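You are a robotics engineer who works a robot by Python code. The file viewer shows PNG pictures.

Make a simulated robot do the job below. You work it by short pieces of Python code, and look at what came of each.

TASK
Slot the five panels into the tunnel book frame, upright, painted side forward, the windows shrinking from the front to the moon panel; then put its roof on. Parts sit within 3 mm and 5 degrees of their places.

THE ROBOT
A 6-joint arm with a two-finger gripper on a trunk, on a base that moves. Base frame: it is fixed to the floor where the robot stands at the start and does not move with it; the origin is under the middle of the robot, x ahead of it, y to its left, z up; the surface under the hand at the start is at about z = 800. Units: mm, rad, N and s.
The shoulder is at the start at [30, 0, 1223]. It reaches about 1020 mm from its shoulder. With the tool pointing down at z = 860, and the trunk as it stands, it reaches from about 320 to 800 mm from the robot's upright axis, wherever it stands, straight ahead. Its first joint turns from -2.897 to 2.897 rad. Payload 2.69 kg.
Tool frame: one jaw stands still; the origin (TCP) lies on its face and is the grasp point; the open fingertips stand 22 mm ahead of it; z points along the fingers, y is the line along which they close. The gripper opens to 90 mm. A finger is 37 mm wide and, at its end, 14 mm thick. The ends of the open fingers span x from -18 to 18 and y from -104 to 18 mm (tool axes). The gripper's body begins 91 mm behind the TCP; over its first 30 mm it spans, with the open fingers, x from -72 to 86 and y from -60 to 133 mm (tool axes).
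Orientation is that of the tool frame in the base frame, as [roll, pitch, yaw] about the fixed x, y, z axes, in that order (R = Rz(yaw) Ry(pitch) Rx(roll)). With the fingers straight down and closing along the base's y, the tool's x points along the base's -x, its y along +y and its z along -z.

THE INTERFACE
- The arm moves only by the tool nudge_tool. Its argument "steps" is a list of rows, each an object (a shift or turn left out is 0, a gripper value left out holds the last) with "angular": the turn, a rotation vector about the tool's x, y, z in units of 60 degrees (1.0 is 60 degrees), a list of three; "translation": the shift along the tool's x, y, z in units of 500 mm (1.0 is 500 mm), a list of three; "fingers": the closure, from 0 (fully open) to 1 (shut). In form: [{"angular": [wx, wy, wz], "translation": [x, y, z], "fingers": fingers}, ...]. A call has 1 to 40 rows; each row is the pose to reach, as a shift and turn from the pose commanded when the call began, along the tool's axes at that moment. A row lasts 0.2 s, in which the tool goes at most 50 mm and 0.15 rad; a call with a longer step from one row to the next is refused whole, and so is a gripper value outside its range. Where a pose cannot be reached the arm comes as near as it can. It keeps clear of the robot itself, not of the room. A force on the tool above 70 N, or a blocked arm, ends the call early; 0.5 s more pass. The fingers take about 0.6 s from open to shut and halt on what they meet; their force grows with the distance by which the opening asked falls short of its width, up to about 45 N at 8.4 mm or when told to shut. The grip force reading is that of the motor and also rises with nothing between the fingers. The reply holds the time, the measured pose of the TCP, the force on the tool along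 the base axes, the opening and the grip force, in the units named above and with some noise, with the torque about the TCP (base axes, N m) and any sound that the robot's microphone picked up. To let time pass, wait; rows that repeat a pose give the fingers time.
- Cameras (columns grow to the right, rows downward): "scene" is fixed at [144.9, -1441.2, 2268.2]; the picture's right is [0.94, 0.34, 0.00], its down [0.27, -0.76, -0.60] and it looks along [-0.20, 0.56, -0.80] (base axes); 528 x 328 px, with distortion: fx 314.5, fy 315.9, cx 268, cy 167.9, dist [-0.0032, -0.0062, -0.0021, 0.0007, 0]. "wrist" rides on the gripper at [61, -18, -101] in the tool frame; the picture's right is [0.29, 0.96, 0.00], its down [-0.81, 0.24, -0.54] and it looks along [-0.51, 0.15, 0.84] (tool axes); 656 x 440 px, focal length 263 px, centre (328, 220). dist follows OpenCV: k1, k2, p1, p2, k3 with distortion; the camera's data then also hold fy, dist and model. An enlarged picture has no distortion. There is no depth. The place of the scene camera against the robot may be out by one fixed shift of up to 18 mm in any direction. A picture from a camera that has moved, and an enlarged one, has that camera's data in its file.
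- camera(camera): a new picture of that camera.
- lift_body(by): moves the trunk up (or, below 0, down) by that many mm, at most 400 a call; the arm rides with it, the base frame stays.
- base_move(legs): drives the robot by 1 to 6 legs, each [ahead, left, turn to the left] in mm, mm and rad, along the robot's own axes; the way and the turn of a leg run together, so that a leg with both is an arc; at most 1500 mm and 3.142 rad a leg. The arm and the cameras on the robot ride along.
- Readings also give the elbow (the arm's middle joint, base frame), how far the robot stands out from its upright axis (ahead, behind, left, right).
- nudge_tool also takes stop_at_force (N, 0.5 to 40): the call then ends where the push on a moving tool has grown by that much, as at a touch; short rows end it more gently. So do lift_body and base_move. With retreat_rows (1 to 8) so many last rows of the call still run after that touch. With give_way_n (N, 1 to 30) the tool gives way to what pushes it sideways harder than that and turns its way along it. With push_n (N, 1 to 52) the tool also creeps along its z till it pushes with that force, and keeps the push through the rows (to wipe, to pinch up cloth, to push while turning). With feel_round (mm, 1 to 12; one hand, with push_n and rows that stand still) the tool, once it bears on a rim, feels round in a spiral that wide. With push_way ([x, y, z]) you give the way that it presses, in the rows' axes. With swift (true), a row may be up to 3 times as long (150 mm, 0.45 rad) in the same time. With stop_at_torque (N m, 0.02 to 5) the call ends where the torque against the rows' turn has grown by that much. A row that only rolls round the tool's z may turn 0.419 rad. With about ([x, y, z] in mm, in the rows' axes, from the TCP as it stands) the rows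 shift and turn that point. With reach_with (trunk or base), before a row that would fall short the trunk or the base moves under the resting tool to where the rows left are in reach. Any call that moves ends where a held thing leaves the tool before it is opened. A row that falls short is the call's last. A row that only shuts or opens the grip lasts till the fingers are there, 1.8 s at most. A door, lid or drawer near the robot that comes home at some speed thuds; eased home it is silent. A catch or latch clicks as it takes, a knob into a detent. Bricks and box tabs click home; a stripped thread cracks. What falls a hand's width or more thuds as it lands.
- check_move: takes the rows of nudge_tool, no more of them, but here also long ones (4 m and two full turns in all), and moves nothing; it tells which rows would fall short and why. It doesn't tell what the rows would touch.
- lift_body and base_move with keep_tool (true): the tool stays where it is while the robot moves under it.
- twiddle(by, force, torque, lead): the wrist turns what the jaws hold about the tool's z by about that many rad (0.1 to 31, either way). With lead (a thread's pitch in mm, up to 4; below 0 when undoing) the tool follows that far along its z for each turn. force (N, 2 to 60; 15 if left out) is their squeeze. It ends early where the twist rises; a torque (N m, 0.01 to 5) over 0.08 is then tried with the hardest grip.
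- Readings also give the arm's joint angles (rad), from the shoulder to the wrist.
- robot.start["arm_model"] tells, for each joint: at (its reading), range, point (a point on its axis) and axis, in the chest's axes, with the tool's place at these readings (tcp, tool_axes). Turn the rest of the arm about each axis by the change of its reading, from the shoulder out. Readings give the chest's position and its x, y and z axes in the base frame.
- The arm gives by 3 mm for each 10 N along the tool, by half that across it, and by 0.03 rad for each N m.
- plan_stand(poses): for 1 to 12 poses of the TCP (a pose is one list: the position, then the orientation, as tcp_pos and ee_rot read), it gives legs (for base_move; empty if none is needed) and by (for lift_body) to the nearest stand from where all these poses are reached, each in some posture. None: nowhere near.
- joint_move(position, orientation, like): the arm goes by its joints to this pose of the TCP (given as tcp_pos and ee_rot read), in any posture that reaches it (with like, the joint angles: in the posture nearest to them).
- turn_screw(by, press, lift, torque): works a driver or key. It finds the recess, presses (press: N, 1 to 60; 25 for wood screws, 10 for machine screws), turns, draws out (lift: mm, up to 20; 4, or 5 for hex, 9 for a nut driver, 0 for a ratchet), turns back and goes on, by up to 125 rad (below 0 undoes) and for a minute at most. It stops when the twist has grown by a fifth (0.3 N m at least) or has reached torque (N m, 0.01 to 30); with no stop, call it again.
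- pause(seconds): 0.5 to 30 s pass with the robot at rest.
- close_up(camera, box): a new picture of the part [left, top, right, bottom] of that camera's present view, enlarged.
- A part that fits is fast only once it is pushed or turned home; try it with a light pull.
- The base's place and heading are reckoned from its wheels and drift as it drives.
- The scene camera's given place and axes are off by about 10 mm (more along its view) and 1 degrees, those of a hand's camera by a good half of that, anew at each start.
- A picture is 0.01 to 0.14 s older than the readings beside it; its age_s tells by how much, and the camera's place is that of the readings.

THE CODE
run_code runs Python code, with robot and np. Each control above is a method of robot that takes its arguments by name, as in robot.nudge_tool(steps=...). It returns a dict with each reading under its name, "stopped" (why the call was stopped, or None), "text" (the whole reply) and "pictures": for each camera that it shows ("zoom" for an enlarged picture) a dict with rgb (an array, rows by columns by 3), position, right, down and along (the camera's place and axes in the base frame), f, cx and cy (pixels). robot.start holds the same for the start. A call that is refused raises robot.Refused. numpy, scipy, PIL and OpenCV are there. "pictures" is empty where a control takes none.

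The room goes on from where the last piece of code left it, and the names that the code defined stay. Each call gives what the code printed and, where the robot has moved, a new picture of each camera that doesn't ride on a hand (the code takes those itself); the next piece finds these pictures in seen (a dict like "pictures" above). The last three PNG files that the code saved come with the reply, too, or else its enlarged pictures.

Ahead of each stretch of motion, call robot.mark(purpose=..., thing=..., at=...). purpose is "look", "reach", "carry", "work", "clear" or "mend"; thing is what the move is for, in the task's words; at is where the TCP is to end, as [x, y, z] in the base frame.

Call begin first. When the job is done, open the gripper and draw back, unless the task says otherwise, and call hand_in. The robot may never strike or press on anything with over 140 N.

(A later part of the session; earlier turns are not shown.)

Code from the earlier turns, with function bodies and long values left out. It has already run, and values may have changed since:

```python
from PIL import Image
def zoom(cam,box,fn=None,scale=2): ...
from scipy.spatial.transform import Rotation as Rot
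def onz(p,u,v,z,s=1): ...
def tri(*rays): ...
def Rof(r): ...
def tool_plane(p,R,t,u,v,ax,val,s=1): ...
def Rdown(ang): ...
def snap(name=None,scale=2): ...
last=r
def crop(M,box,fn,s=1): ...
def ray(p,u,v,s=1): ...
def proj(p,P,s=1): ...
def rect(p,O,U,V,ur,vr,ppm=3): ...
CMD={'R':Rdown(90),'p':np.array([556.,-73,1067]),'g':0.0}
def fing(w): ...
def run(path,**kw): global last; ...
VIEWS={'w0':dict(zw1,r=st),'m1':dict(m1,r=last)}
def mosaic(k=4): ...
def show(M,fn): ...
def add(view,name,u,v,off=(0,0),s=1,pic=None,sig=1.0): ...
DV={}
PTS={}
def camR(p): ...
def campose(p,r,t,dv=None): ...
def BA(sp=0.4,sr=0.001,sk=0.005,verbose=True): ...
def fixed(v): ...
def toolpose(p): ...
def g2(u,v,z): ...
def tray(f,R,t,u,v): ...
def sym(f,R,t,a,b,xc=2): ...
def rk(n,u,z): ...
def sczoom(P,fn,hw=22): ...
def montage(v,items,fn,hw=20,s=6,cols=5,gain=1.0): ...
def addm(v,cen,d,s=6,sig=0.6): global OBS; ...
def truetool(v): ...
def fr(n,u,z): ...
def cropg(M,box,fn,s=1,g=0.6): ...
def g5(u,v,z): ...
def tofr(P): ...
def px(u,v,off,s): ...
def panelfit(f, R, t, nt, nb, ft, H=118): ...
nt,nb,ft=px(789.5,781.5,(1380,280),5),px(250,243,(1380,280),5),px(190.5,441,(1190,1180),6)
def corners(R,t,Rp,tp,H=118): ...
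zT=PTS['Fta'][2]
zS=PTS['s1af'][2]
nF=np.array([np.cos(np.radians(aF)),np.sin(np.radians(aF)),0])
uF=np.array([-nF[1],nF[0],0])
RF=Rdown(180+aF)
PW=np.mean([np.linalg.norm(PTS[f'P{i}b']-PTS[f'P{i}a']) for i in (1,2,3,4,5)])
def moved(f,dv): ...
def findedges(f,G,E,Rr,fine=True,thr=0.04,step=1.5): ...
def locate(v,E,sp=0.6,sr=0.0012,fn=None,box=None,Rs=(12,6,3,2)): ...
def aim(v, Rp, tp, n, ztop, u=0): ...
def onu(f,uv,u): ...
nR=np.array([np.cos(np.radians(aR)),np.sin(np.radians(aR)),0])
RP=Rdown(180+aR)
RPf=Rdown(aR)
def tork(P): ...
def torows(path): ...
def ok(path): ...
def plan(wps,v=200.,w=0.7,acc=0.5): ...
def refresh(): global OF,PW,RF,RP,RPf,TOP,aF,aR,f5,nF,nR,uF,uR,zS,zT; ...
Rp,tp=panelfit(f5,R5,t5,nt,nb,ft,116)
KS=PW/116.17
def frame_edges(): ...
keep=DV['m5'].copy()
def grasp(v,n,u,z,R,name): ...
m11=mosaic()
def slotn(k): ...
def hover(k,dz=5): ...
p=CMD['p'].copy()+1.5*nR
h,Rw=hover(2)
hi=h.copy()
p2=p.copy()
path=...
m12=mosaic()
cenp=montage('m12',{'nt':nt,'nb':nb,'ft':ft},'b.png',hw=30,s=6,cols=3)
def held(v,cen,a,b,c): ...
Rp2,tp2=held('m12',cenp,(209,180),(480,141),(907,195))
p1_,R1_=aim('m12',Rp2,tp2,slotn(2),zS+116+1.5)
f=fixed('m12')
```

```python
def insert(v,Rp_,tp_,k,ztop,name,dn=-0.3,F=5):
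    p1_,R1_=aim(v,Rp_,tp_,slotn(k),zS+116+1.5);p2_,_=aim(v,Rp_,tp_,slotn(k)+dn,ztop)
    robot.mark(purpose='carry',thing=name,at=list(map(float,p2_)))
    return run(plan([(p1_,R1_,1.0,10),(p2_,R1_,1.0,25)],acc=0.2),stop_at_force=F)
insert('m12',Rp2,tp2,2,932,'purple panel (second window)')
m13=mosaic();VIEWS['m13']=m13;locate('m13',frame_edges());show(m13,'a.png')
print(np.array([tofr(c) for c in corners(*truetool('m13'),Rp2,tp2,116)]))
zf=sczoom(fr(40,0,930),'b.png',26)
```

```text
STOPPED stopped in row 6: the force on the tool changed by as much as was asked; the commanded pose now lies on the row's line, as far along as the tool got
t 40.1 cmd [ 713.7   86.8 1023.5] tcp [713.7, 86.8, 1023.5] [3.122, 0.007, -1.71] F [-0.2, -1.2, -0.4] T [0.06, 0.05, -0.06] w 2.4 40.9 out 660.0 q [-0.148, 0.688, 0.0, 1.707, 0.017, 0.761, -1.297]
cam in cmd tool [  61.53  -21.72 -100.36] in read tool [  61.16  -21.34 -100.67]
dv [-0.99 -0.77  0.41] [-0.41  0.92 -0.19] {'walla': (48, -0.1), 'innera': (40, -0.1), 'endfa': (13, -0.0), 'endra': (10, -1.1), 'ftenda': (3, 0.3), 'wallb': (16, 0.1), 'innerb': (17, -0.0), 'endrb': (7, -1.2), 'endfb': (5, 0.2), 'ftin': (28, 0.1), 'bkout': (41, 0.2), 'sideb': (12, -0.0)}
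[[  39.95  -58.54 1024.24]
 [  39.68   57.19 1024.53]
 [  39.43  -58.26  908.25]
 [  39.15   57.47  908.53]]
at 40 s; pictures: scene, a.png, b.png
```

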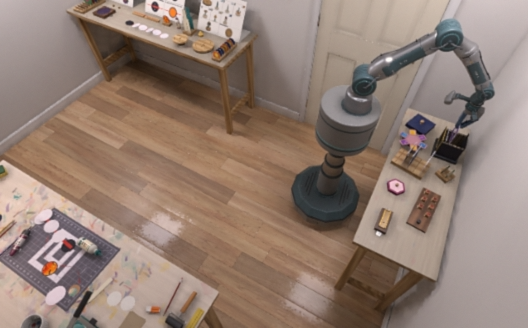

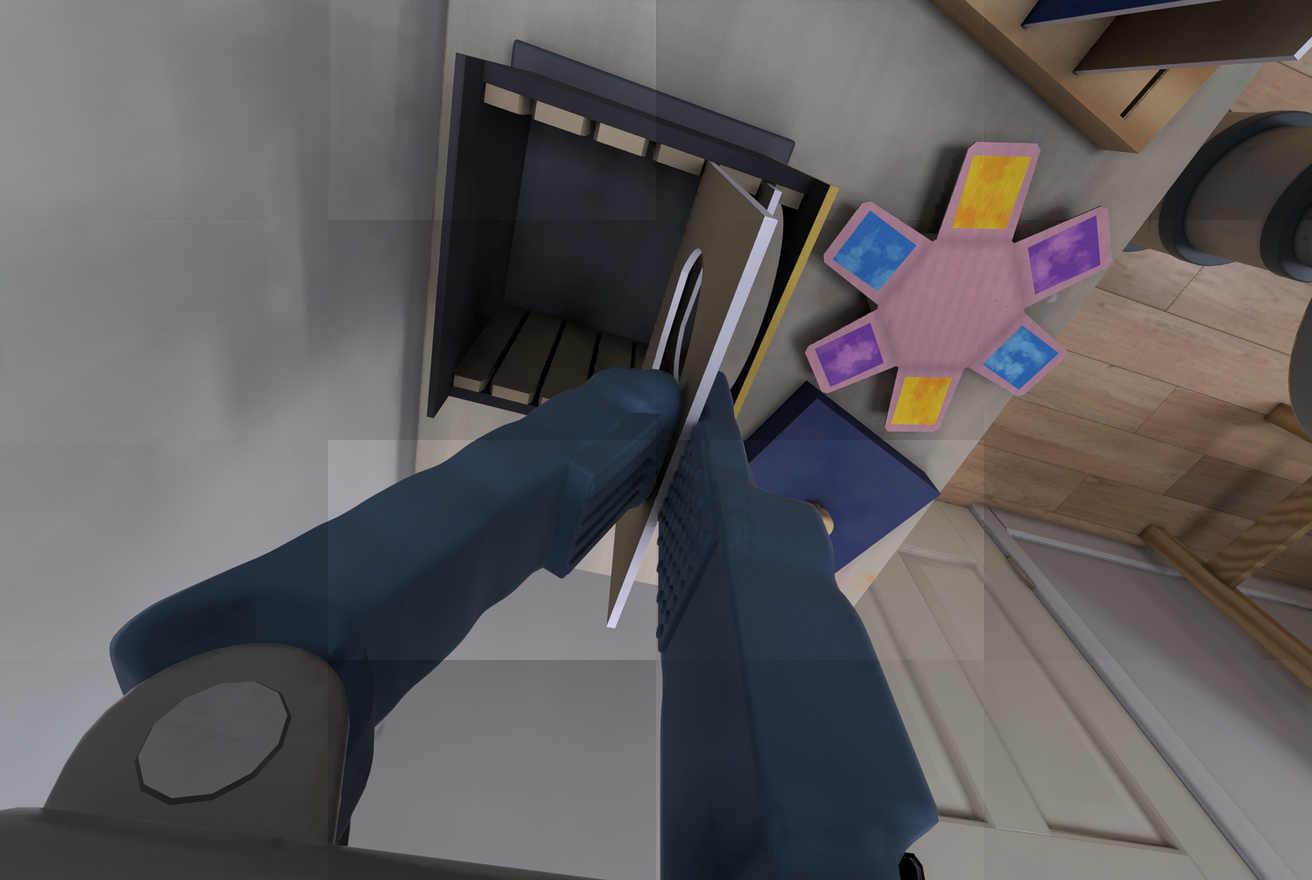

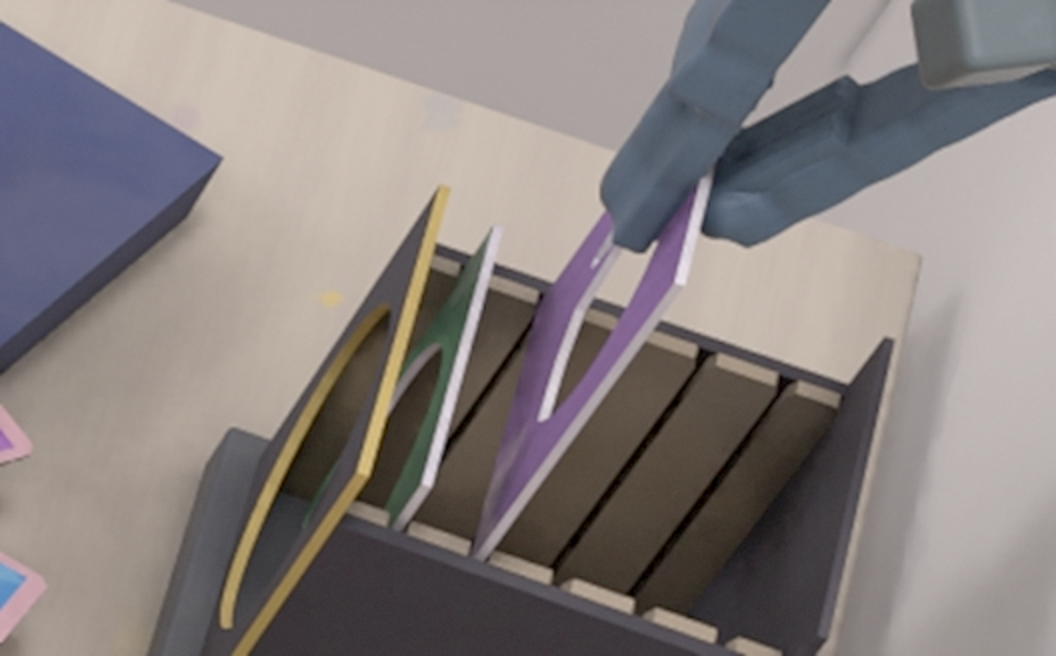

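```python
cenp=montage('m13',{'nt':nt,'nb':nb,'ft':ft},'b.png',hw=30,s=6,cols=3)
z=zoom('wrist',[335,66,385,100]);Image.fromarray((np.clip((z['rgb']/255.)**.6,0,1)*255).astype(np.uint8)).save('a.png')
```

```text
at 40 s; pictures: b.png, a.png
```

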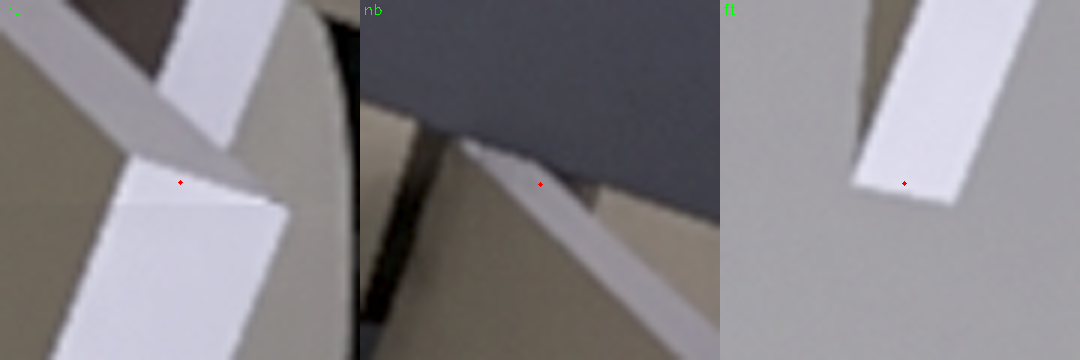

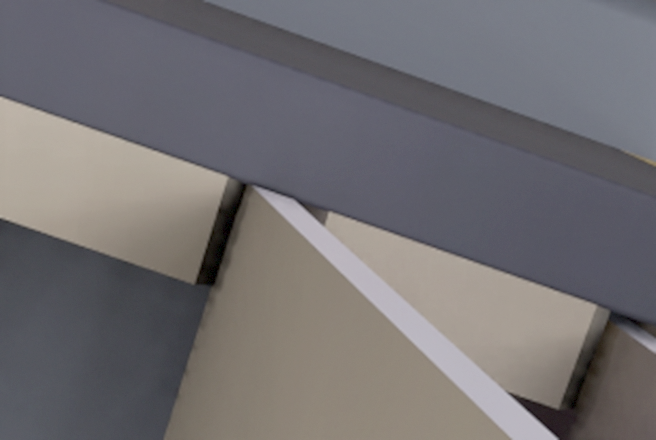

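```python
Rp2,tp2=held('m13',cenp,(211,181),(490,147),(903,194))
p1_,R1_=aim('m13',Rp2,tp2,slotn(2),1016);p2_,_=aim('m13',Rp2,tp2,slotn(2)-0.3,932)
print(p1_-CMD['p'],np.degrees(Rot.from_matrix(CMD['R'].T@R1_).as_rotvec()))
run(plan([(p1_,R1_,1.0,20),(p2_,R1_,1.0,25)],acc=0.2),stop_at_force=7)
m14=mosaic();VIEWS['m14']=m14;locate('m14',frame_edges());show(m14,'a.png')
print(np.array([tofr(c) for c in corners(*truetool('m14'),Rp2,tp2,116)]))
zf=sczoom(fr(40,0,930),'b.png',26)
```

```text
panel in tool [-0.33 -0.52 -1.07] [0.68 0.03 0.12] res [-0.02 -0.01  0.02  0.01  0.01  0.01  0.6   0.07  0.21]
[[  39.9   -58.53 1024.17]
 [  39.78   57.21 1024.51]
 [  39.07  -58.2   908.18]
 [  38.95   57.54  908.51]]
[-0.88  0.79 -8.34] [0.41 0.17 0.06]
t 44.5 cmd [712.53  87.63 931.16] tcp [713.4, 87.7, 931.9] [3.131, 0.003, -1.708] F [-0.4, 0.2, 0.8] T [0.03, 0.05, -0.02] w 2.4 41.2 out 657.0 q [-0.152, 0.843, 0.0, 1.714, 0.009, 0.588, -1.288]
cam in cmd tool [  62.47  -20.03 -102.15] in read tool [  62.47  -18.8  -101.59]
dv [ 0.43 -0.51  0.01] [-0.61 -0.77  0.54] {'walla': (48, -0.3), 'innera': (43, -0.5), 'endfa': (10, 0.5), 'endra': (1, -1.7), 'ftenda': (3, 1.3), 'wallb': (11, 0.2), 'innerb': (11, -0.3), 'endrb': (3, 0.6), 'ftin': (21, 0.1), 'bkout': (35, 0.1), 'sideb': (11, -0.0)}
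[[ 38.55 -58.31 933.38]
 [ 38.71  57.42 933.41]
 [ 38.88 -58.29 817.38]
 [ 39.04  57.45 817.41]]
at 44 s; pictures: scene, a.png, b.png
```

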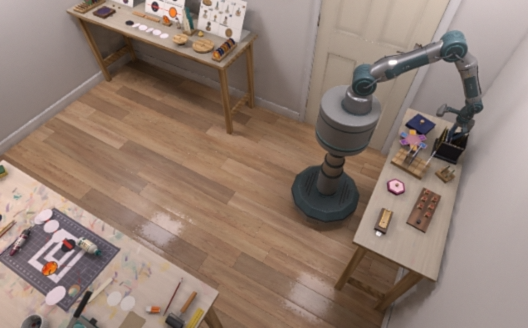

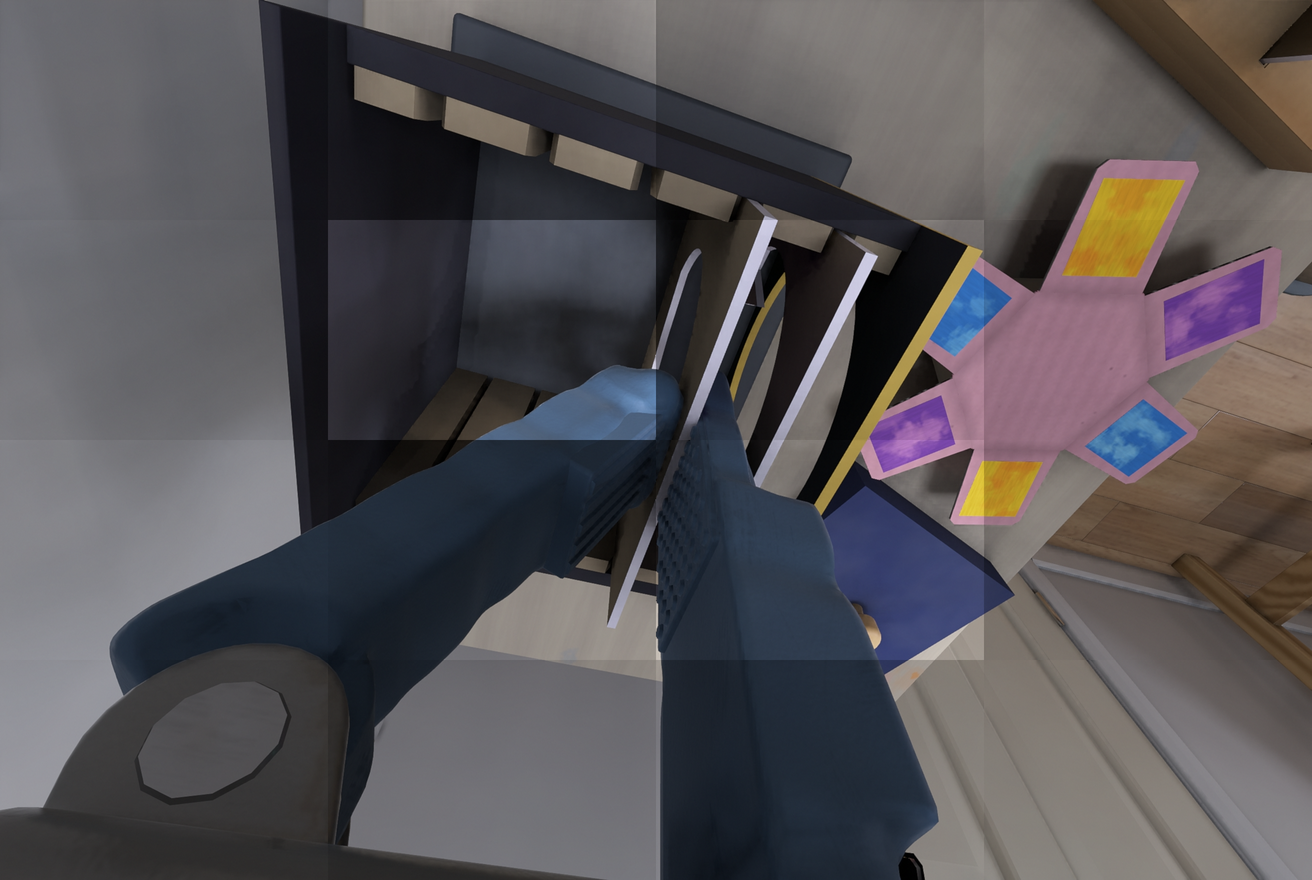

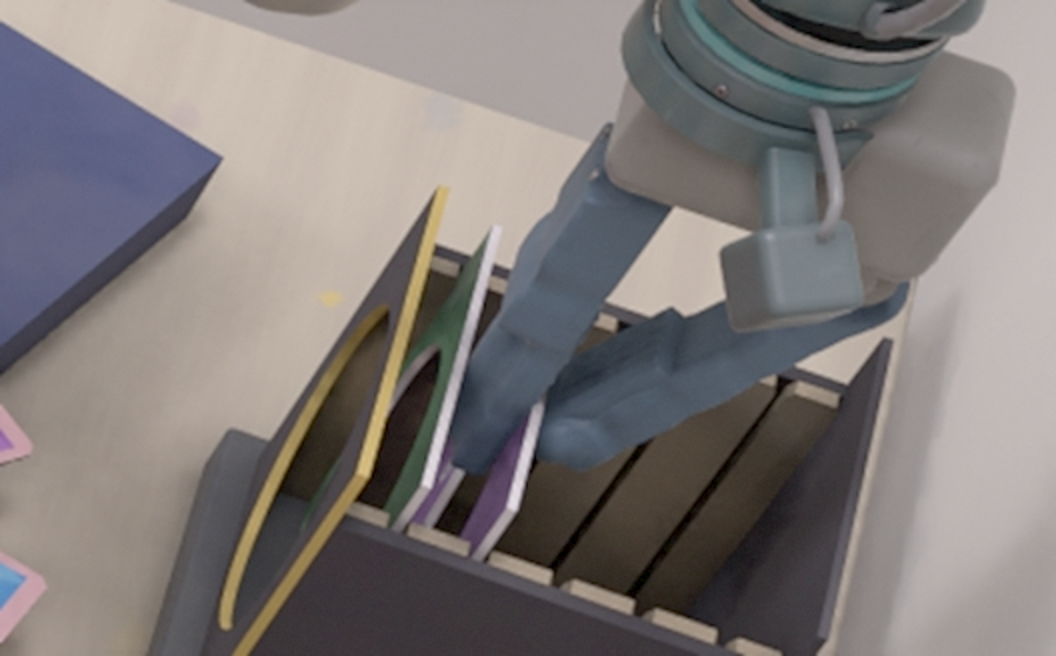

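```python
def release_and_go(v,name,nextname,h,Rn,wopen,dn=-1.2,up=38,mids=(),wn=12):
    p=CMD['p'].copy();R=CMD['R']
    robot.mark(purpose='clear',thing=name,at=list(map(float,p+[0,0,up])))
    run([(p+dn*nF,R,fing(wopen))])
    p=CMD['p'].copy();top=p+[0,0,up+12];h2=h.copy();h2[2]=max(top[2],h[2]+20)
    w=[(p+[0,0,up-12],R,fing(wopen),80),(top,R,fing(wopen),120)]
    for a,Rm in mids: w.append((top+(h2-top)*a,Rm,fing(wn)))
    w+=[(h2,Rn,fing(wn)),(h,Rn,fing(wn),80)]
    path=plan(w,w=0.72,acc=0.4);ok(path)
    robot.mark(purpose='reach',thing=nextname,at=list(map(float,h)))
    return run(path)
release_and_go('m14','purple panel (second window)','teal panel (third window)',rk(619.8,99.7,955),RP,9)
m15=mosaic();VIEWS['m15']=m15;show(m15,'a.png')
cen15=montage('m15',{n:PTS[n] for n in 'P5a P5b P3a P3b rk5a rk1a sr1 sr3 Fta Ftb'.split()},'b.png',hw=30,s=4)
zf=sczoom(fr(40,0,930),'c.png',26)
```

```text
t 45.2 cmd [711.34  87.8  931.16] tcp [712.7, 87.1, 930.5] [3.131, 0.003, -1.708] F [-0.3, -0.6, 0.0] T [0.0, 0.01, 0.0] w 8.1 0.1 out 657.0 q [-0.152, 0.841, 0.0, 1.717, 0.007, 0.59, -1.286]
12 every row is in reach
t 48.7 cmd [ 616.12 -120.37  955.  ] tcp [616.8, -120.1, 956.1] [3.137, 0.004, -1.925] F [0.3, -1.5, 0.1] T [0.03, -0.01, 0.0] w 12.6 0.0 out 562.0 q [0.251, 0.67, 0.0, 2.026, 0.007, 0.445, -1.475]
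cam in cmd tool [  61.34  -20.73 -101.4 ] in read tool [  61.4   -19.83 -100.64]
at 49 s; pictures: scene, a.png, b.png, c.png
```

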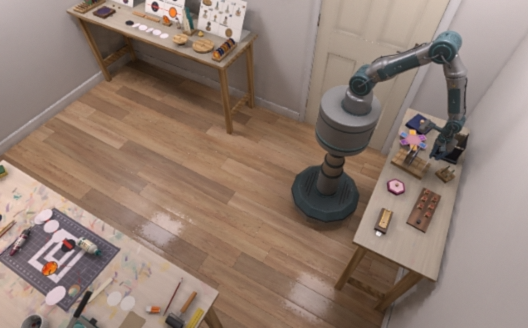

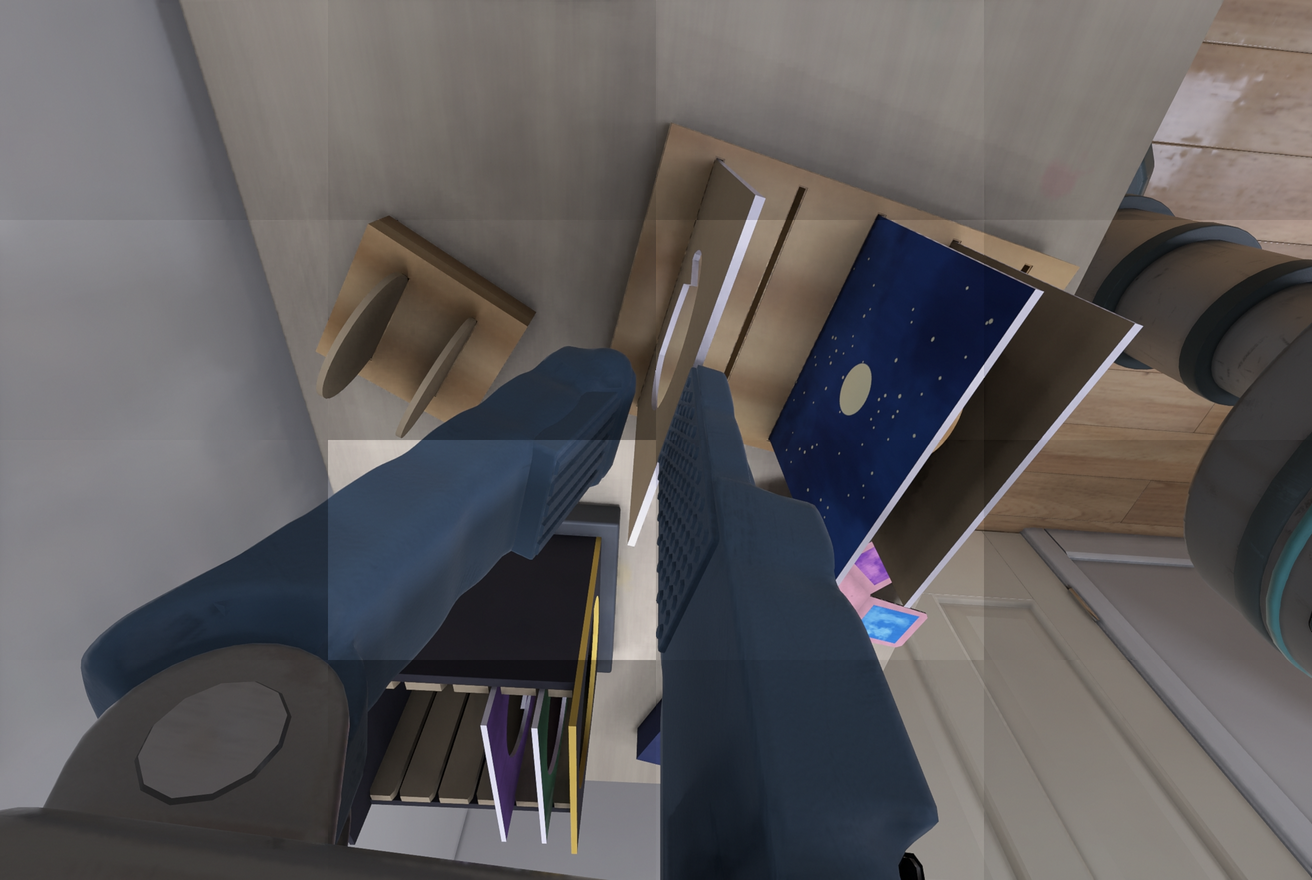

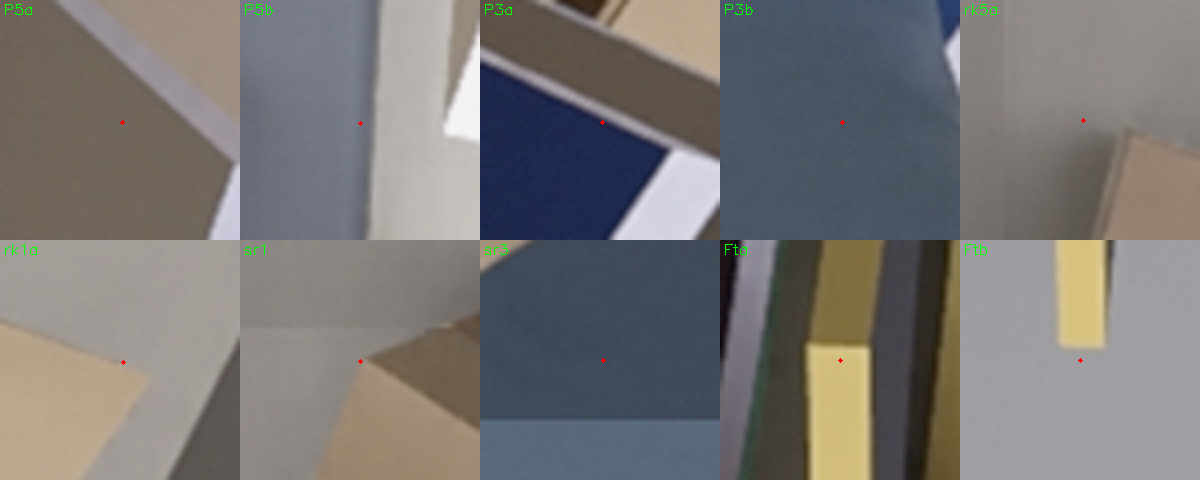

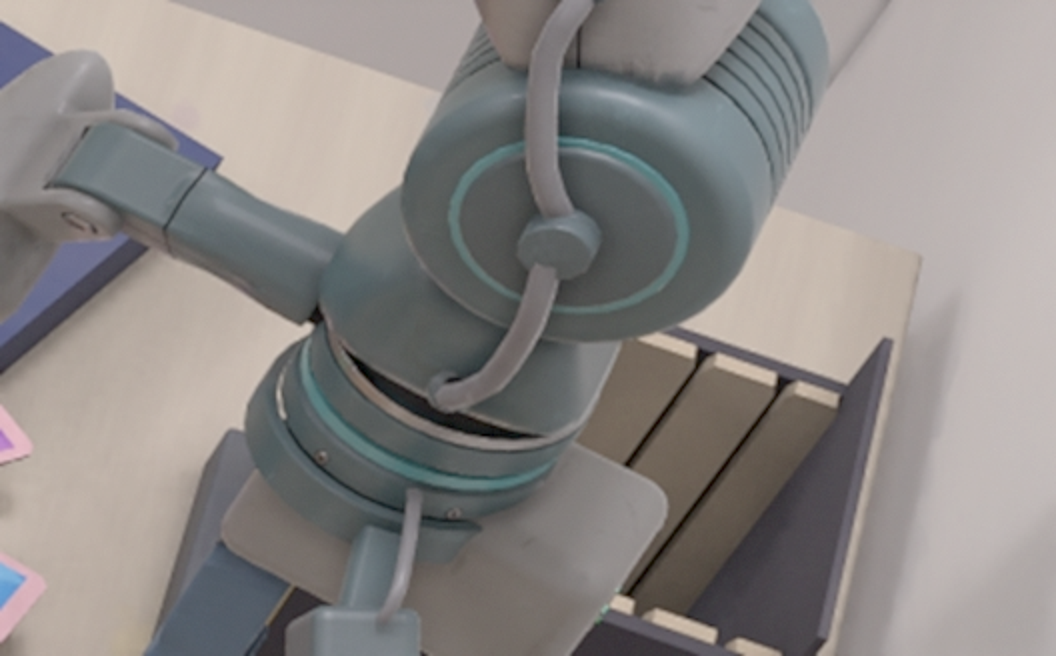

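```python
DV['m15']=np.zeros(6);f=fixed('m15');zR=PTS['rk1a'][2];zP=922.4
it={'P5a':(1519,393),'P5b':(1263,1091),'slot5':(1442,316),'slot4':(1606,375),'slot4far':(1462,745),'slot3':(1764,428),'slot2':(1913,480),'P3a':(2078,582),'P2a':(2275,650),'pur_a':(970,1451),'pur_b':(1008,1680),'gr_a':(1070,1454),'gr_b':(1087,1684)}
cen15=montage('m15',{k:np.array(v,float) for k,v in it.items()},'b.png')
```

```text
at 49 s; pictures: b.png
```

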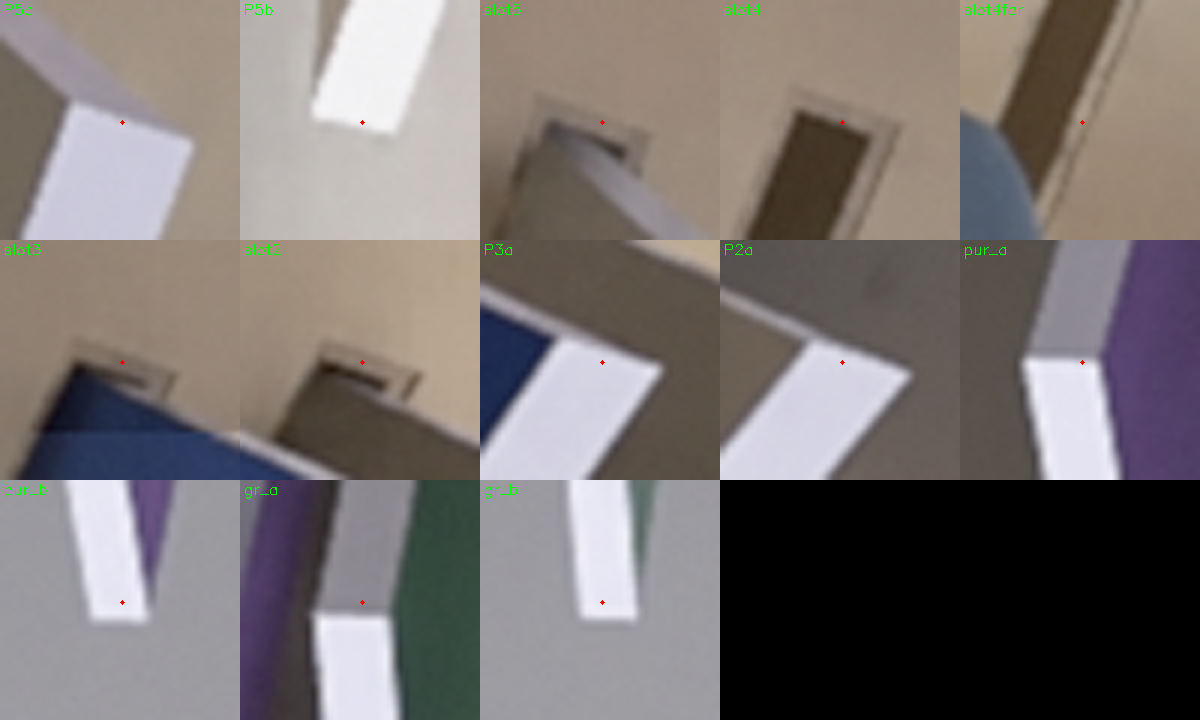

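```python
def mz(v,cen,n,uv,z,s=6): return onz(fixed(v),*px(*uv,cen[n],s),z)
for n,uv,z in [('P5a',(134,120),zP),('P5b',(353,125),zP),('slot5',(595,112),zR),('slot4',(848,106),zR),('slot3',(128,356),zR),('slot2',(375,355),zR),('P3a',(612,352),zP),('P2a',(862,357),zP)]:
    print(n,tork(mz('m15',cen15,n,uv,z)))
for n,uv,u in [('pur_a',(1060,357),-1),('pur_b',(120,620),1),('gr_a',(350,614),-1),('gr_b',(610,620),1)]:
    print(n,onu(f,px(*uv,cen15[n],6),u*PW/2))
R,t=truetool('m15');print('tool',tork(t),np.degrees(Rot.from_matrix(RP.T@R).as_rotvec()))
```

```text
P5a [618.85  41.81 922.4 ]
P5b [619.01 157.04 922.4 ]
slot5 [618.43  40.65 820.11]
slot4 [582.42  40.79 820.11]
slot3 [546.46  40.84 820.11]
slot2 [510.58  40.87 820.11]
P3a [542.31  41.77 922.4 ]
P2a [511.35  41.99 922.4 ]
pur_a [ 39.16 -57.87 929.33]
pur_b [ 38.95  57.87 929.4 ]
gr_a [ 17.11 -57.87 929.55]
gr_b [ 16.74  57.87 929.59]
tool [622.47  99.54 955.52] [-0.13 -0.08  0.16]
at 49 s; pictures: none, as the robot has not moved
```

```python
def grasp(v,nd,n,u,z,R,name):
    Rt,t=truetool(v);CMD['p']=t.copy()
    robot.mark(purpose='reach',thing=name,at=list(map(float,rk(n,u,z))))
    run(plan([(rk(nd,u,z+30),R,CMD['g'],22),(rk(nd,u,z+19),R,CMD['g']),(rk(n,u,z),R,CMD['g'])],v=25,acc=0.2),stop_at_force=5)
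    assert not last['stopped']
    run([(CMD['p'],R,1.0)])
grasp('m15',614.8,617.9,99.5,922.2,RP,'teal panel (third window)')
m16=mosaic();VIEWS['m16']=m16;print(tork(toolpose(m16)[1]));cenp=montage('m16',{'nt':nt,'nb':nb,'ft':ft},'b.png',hw=30,s=6,cols=3)
```

```text
t 50.8 cmd [ 614.27 -119.9   922.2 ] tcp [612.5, -118.2, 923.3] [3.137, 0.004, -1.925] F [-0.2, 0.5, 0.1] T [0.03, 0.04, 0.0] w 12.6 0.1 out 557.0 q [0.251, 0.735, 0.0, 2.035, 0.009, 0.372, -1.475]
t 51.4 cmd [ 614.27 -119.9   922.2 ] tcp [612.5, -119.1, 922.4] [3.135, 0.004, -1.924] F [-0.5, 0.6, -0.8] T [0.01, 0.07, 0.01] w 2.1 41.6 out 557.0 q [0.253, 0.737, 0.0, 2.033, 0.01, 0.375, -1.48]
cam in cmd tool [  61.46  -18.59 -101.6 ] in read tool [  61.18  -19.9  -101.78]
[617.95  99.24 923.02]
at 51 s; pictures: scene, b.png
```

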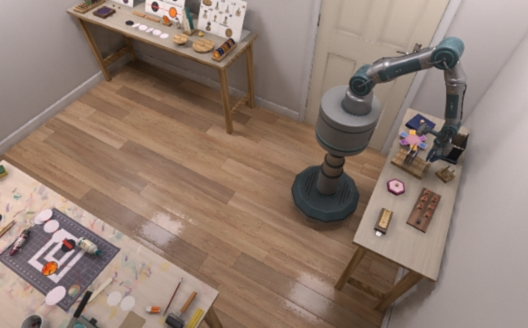

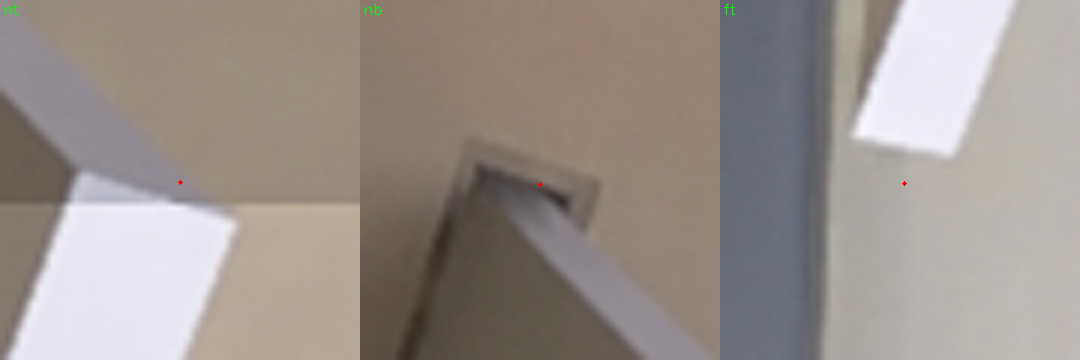

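```python
def carry(k,name,R0_,mids=(),dz=5):
    p=CMD['p'].copy();h,Rw=hover(k,dz);hi=h.copy();hi[2]=1070;p2=p.copy();p2[2]=1070
    w=[(p+[0,0,25],R0_,1.0,70),(p2,R0_,1.0)]+[(p2+(hi-p2)*a,Rm,1.0) for a,Rm in mids]+[(hi,Rw,1.0),(h,Rw,1.0,60)]
    path=plan(w,v=190,w=0.72,acc=0.4);ok(path)
    robot.mark(purpose='carry',thing=name,at=list(map(float,fr(slotn(k)-0.6,0,932))))
    run(path)
carry(3,'teal panel (third window)',RP,dz=6)
m17=mosaic();VIEWS['m17']=m17;locate('m17',frame_edges(),fn='a.png')
cenp=montage('m17',{'nt':nt,'nb':nb,'ft':ft},'b.png',hw=30,s=6,cols=3)
```

```text
17 every row is in reach
t 55.8 cmd [ 736.59   82.53 1033.94] tcp [735.8, 84.3, 1033.4] [-3.137, -0.005, -1.713] F [-0.5, -1.3, -0.3] T [0.02, -0.04, 0.02] w 2.1 41.1 out 677.0 q [-0.147, 0.698, 0.0, 1.648, -0.01, 0.792, -1.272]
cam in cmd tool [  60.44  -17.7  -100.72] in read tool [  62.36  -18.61 -101.11]
dv [-0.3  -0.15  1.01] [ 0.18  0.56 -0.58] {'walla': (48, -0.0), 'innera': (39, -0.0), 'endfa': (8, 0.0), 'endra': (15, -1.3), 'ftenda': (2, 0.6), 'innerb': (11, -0.0), 'wallb': (9, 0.1), 'endfb': (3, 0.1), 'endrb': (3, -0.9), 'ftin': (38, 0.1), 'bkout': (41, 0.2), 'sideb': (5, -0.1)}
at 56 s; pictures: scene, a.png, b.png
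```

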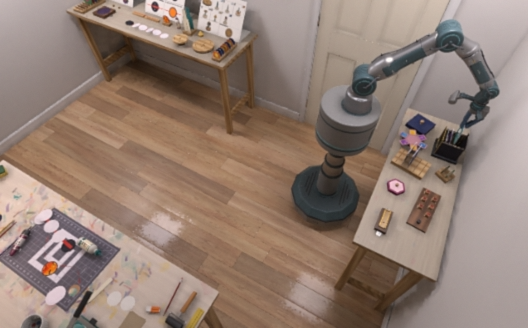

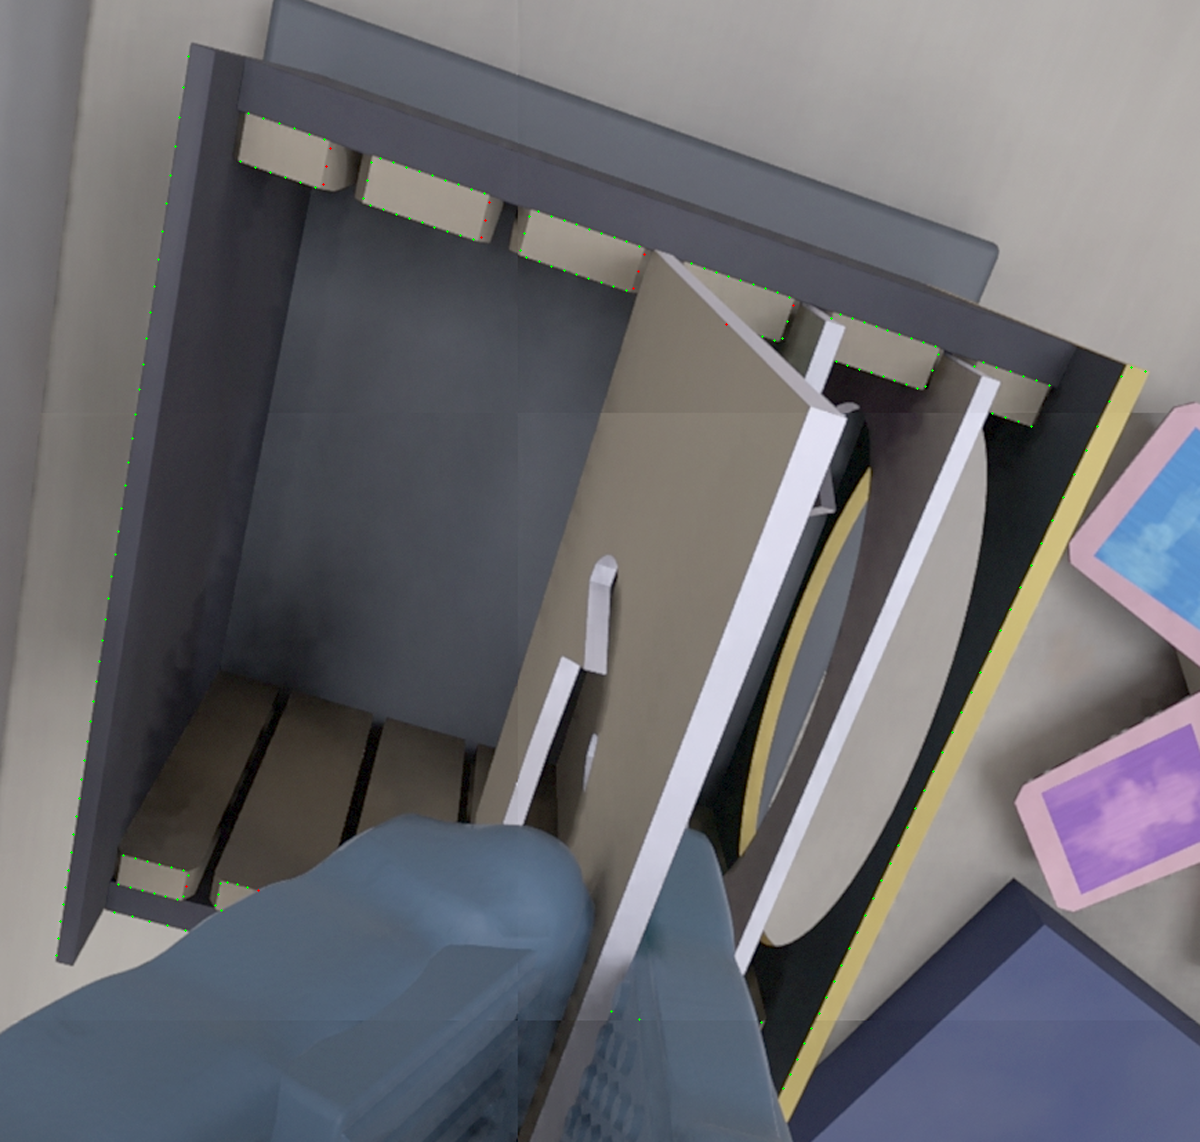

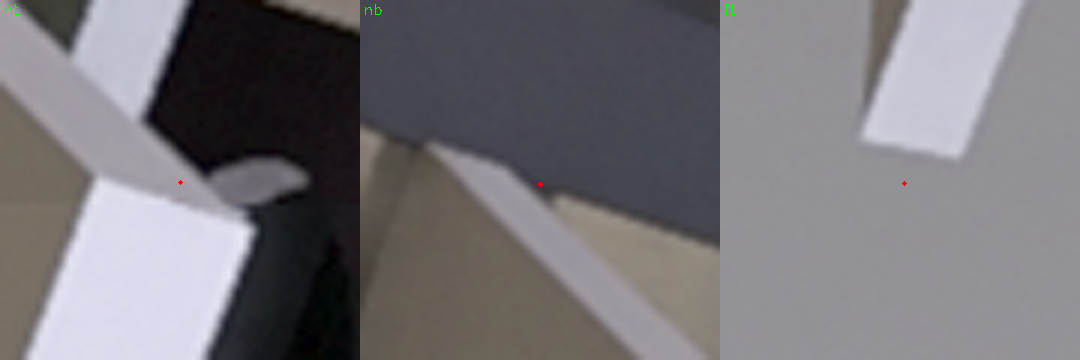

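```python
Rp3,tp3=held('m17',cenp,(176,201),(466,154),(910,149));print(slotn(3))
p1_,R1_=aim('m17',Rp3,tp3,slotn(3),zS+116+3);print(p1_-CMD['p'],np.degrees(Rot.from_matrix(CMD['R'].T@R1_).as_rotvec()))
run(plan([(p1_,R1_,1.0,12)],acc=0.2))
m18=mosaic();VIEWS['m18']=m18;locate('m18',frame_edges())
print(np.array([tofr(c) for c in corners(*truetool('m18'),Rp3,tp3,116)]))
cenp=montage('m18',{'nt':nt,'nb':nb,'ft':ft},'b.png',hw=30,s=6,cols=3)
```

```text
panel in tool [-0.91 -0.43  0.66] [0.92 0.08 0.04] res [-0.01 -0.02  0.02  0.03  0.    0.01  0.8   0.23  0.06]
[[  59.57  -57.72 1034.26]
 [  60.18   58.01 1033.12]
 [  61.7   -58.87  918.28]
 [  62.32   56.86  917.15]]
60.77315069336451
[ 0.89 -0.28 -2.33] [-1.06 -0.57 -0.3 ]
t 56.6 cmd [ 737.48   82.25 1031.61] tcp [734.8, 83.6, 1031.9] [3.126, 0.006, -1.705] F [0.2, -0.5, -0.2] T [-0.01, 0.02, 0.01] w 2.1 41.2 out 680.0 q [-0.136, 0.709, 0.0, 1.632, 0.014, 0.812, -1.306]
cam in cmd tool [  61.15  -19.3  -101.4 ] in read tool [  62.35  -21.66 -101.13]
dv [-1.39 -0.73  0.56] [-0.04  0.96 -0.42] {'walla': (48, -0.1), 'innera': (39, -0.0), 'endfa': (10, 0.2), 'endra': (15, -1.2), 'ftenda': (3, 0.8), 'innerb': (12, 0.2), 'wallb': (7, -0.2), 'endfb': (4, 0.1), 'endrb': (4, -1.0), 'ftin': (39, -0.0), 'bkout': (41, 0.1), 'sideb': (7, 0.2)}
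[[  61.25  -59.11 1031.61]
 [  61.04   56.63 1031.87]
 [  61.12  -58.85  915.61]
 [  60.92   56.89  915.87]]
at 57 s; pictures: scene, b.png
```

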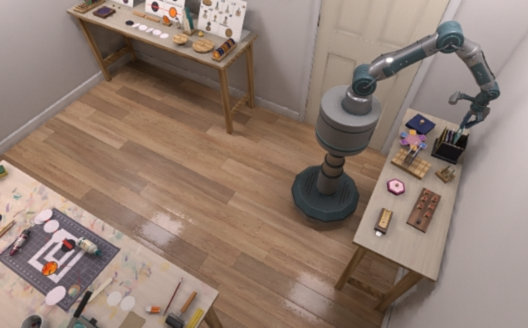

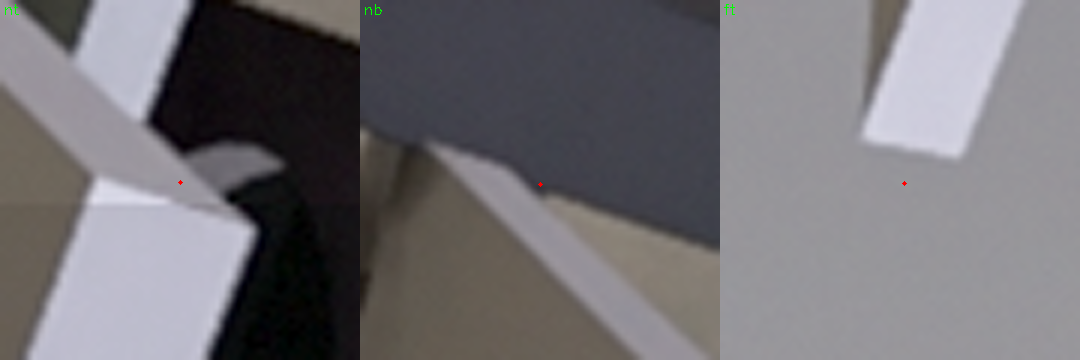

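```python
def trim(v,Rp_,tp_,k,zb,gain=1.0):
    C=np.array([tofr(c) for c in corners(*truetool(v),Rp_,tp_,116)]);b=C[2:].mean(0)
    return CMD['p']+(slotn(k)-b[0])*nF-gain*b[1]*uF+[0,0,zb-b[2]]
run(plan([(trim('m18',Rp3,tp3,3,zS+2,1.1),CMD['R'],1.0,12)],acc=0.2))
m19=mosaic();VIEWS['m19']=m19;locate('m19',frame_edges())
print(np.array([tofr(c) for c in corners(*truetool('m19'),Rp3,tp3,116)]))
cenp=montage('m19',{'nt':nt,'nb':nb,'ft':ft},'b.png',hw=30,s=6,cols=3)
```

```text
t 57.4 cmd [ 737.39   83.35 1030.23] tcp [734.3, 83.4, 1031.4] [3.126, 0.006, -1.705] F [0.2, -0.2, -0.4] T [0.01, -0.02, -0.04] w 2.1 41.7 out 680.0 q [-0.141, 0.712, 0.0, 1.632, 0.012, 0.81, -1.302]
cam in cmd tool [  59.31  -16.51 -101.34] in read tool [  59.17  -19.12 -100.17]
dv [ 0.43 -1.45  0.42] [-0.69 -0.4  -1.21] {'walla': (48, -0.1), 'innera': (39, -0.0), 'endfa': (12, 0.2), 'endra': (14, -1.0), 'ftenda': (3, 0.4), 'wallb': (8, -0.0), 'innerb': (11, 0.1), 'endrb': (5, -0.7), 'endfb': (3, -0.0), 'ftin': (39, -0.0), 'bkout': (41, 0.2), 'sideb': (6, 0.1)}
[[  60.25  -56.94 1030.03]
 [  60.06   58.8  1029.98]
 [  60.29  -56.99  914.03]
 [  60.1    58.75  913.98]]
at 57 s; pictures: scene, b.png
```

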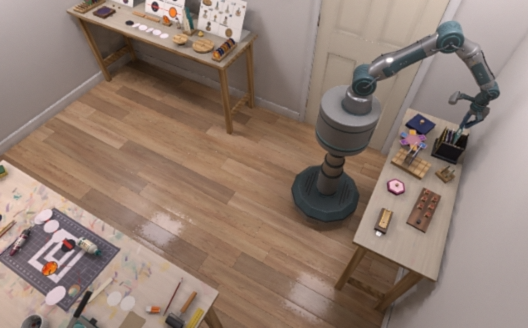

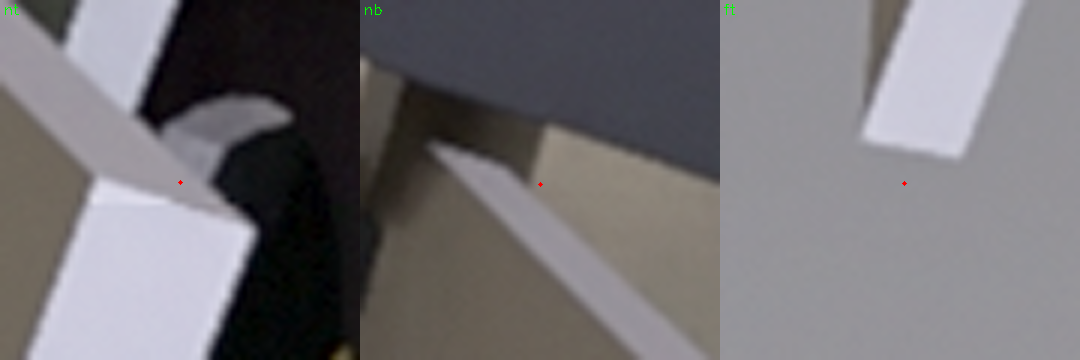

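```python
p1_=trim('m19',Rp3,tp3,3,zS+0.3,0.7);p1b=trim('m19',Rp3,tp3,3,zS-3,0.9);p2_=trim('m19',Rp3,tp3,3,931.5-116,0.9)-0.3*nF
run(plan([(p1_,CMD['R'],1.0,6),(p1b,CMD['R'],1.0,8),(p2_,CMD['R'],1.0,25)],acc=0.2),stop_at_force=7)
m20=mosaic();VIEWS['m20']=m20;locate('m20',frame_edges());show(m20,'a.png')
print(np.array([tofr(c) for c in corners(*truetool('m20'),Rp3,tp3,116)]))
zf=sczoom(fr(40,0,930),'b.png',26)
```

```text
STOPPED stopped in row 7: the force on the tool changed by as much as was asked; the commanded pose now lies on the row's line, as far along as the tool got
t 59.2 cmd [ 735.1   83.7 1024.1] tcp [735.1, 83.7, 1024.1] [3.124, 0.008, -1.708] F [-0.5, 0.5, -0.8] T [0.08, 0.0, 0.01] w 2.1 41.5 out 680.0 q [-0.136, 0.721, 0.0, 1.632, 0.019, 0.799, -1.311]
cam in cmd tool [  61.86  -21.19 -101.54] in read tool [  61.81  -20.69 -101.68]
dv [-0.92 -1.2   0.35] [-0.79  1.12 -1.26] {'walla': (48, -0.0), 'innera': (40, -0.0), 'endfa': (11, -0.0), 'endra': (14, -1.1), 'ftenda': (3, 0.7), 'innerb': (8, -0.1), 'wallb': (6, 0.2), 'endfb': (5, -0.0), 'endrb': (5, -0.6), 'ftin': (39, 0.1), 'bkout': (41, 0.2), 'sideb': (5, -0.1)}
[[  61.12  -58.77 1024.01]
 [  61.06   56.96 1024.61]
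 [  61.    -58.18  908.02]
 [  60.94   57.56  908.61]]
at 59 s; pictures: scene, a.png, b.png
```

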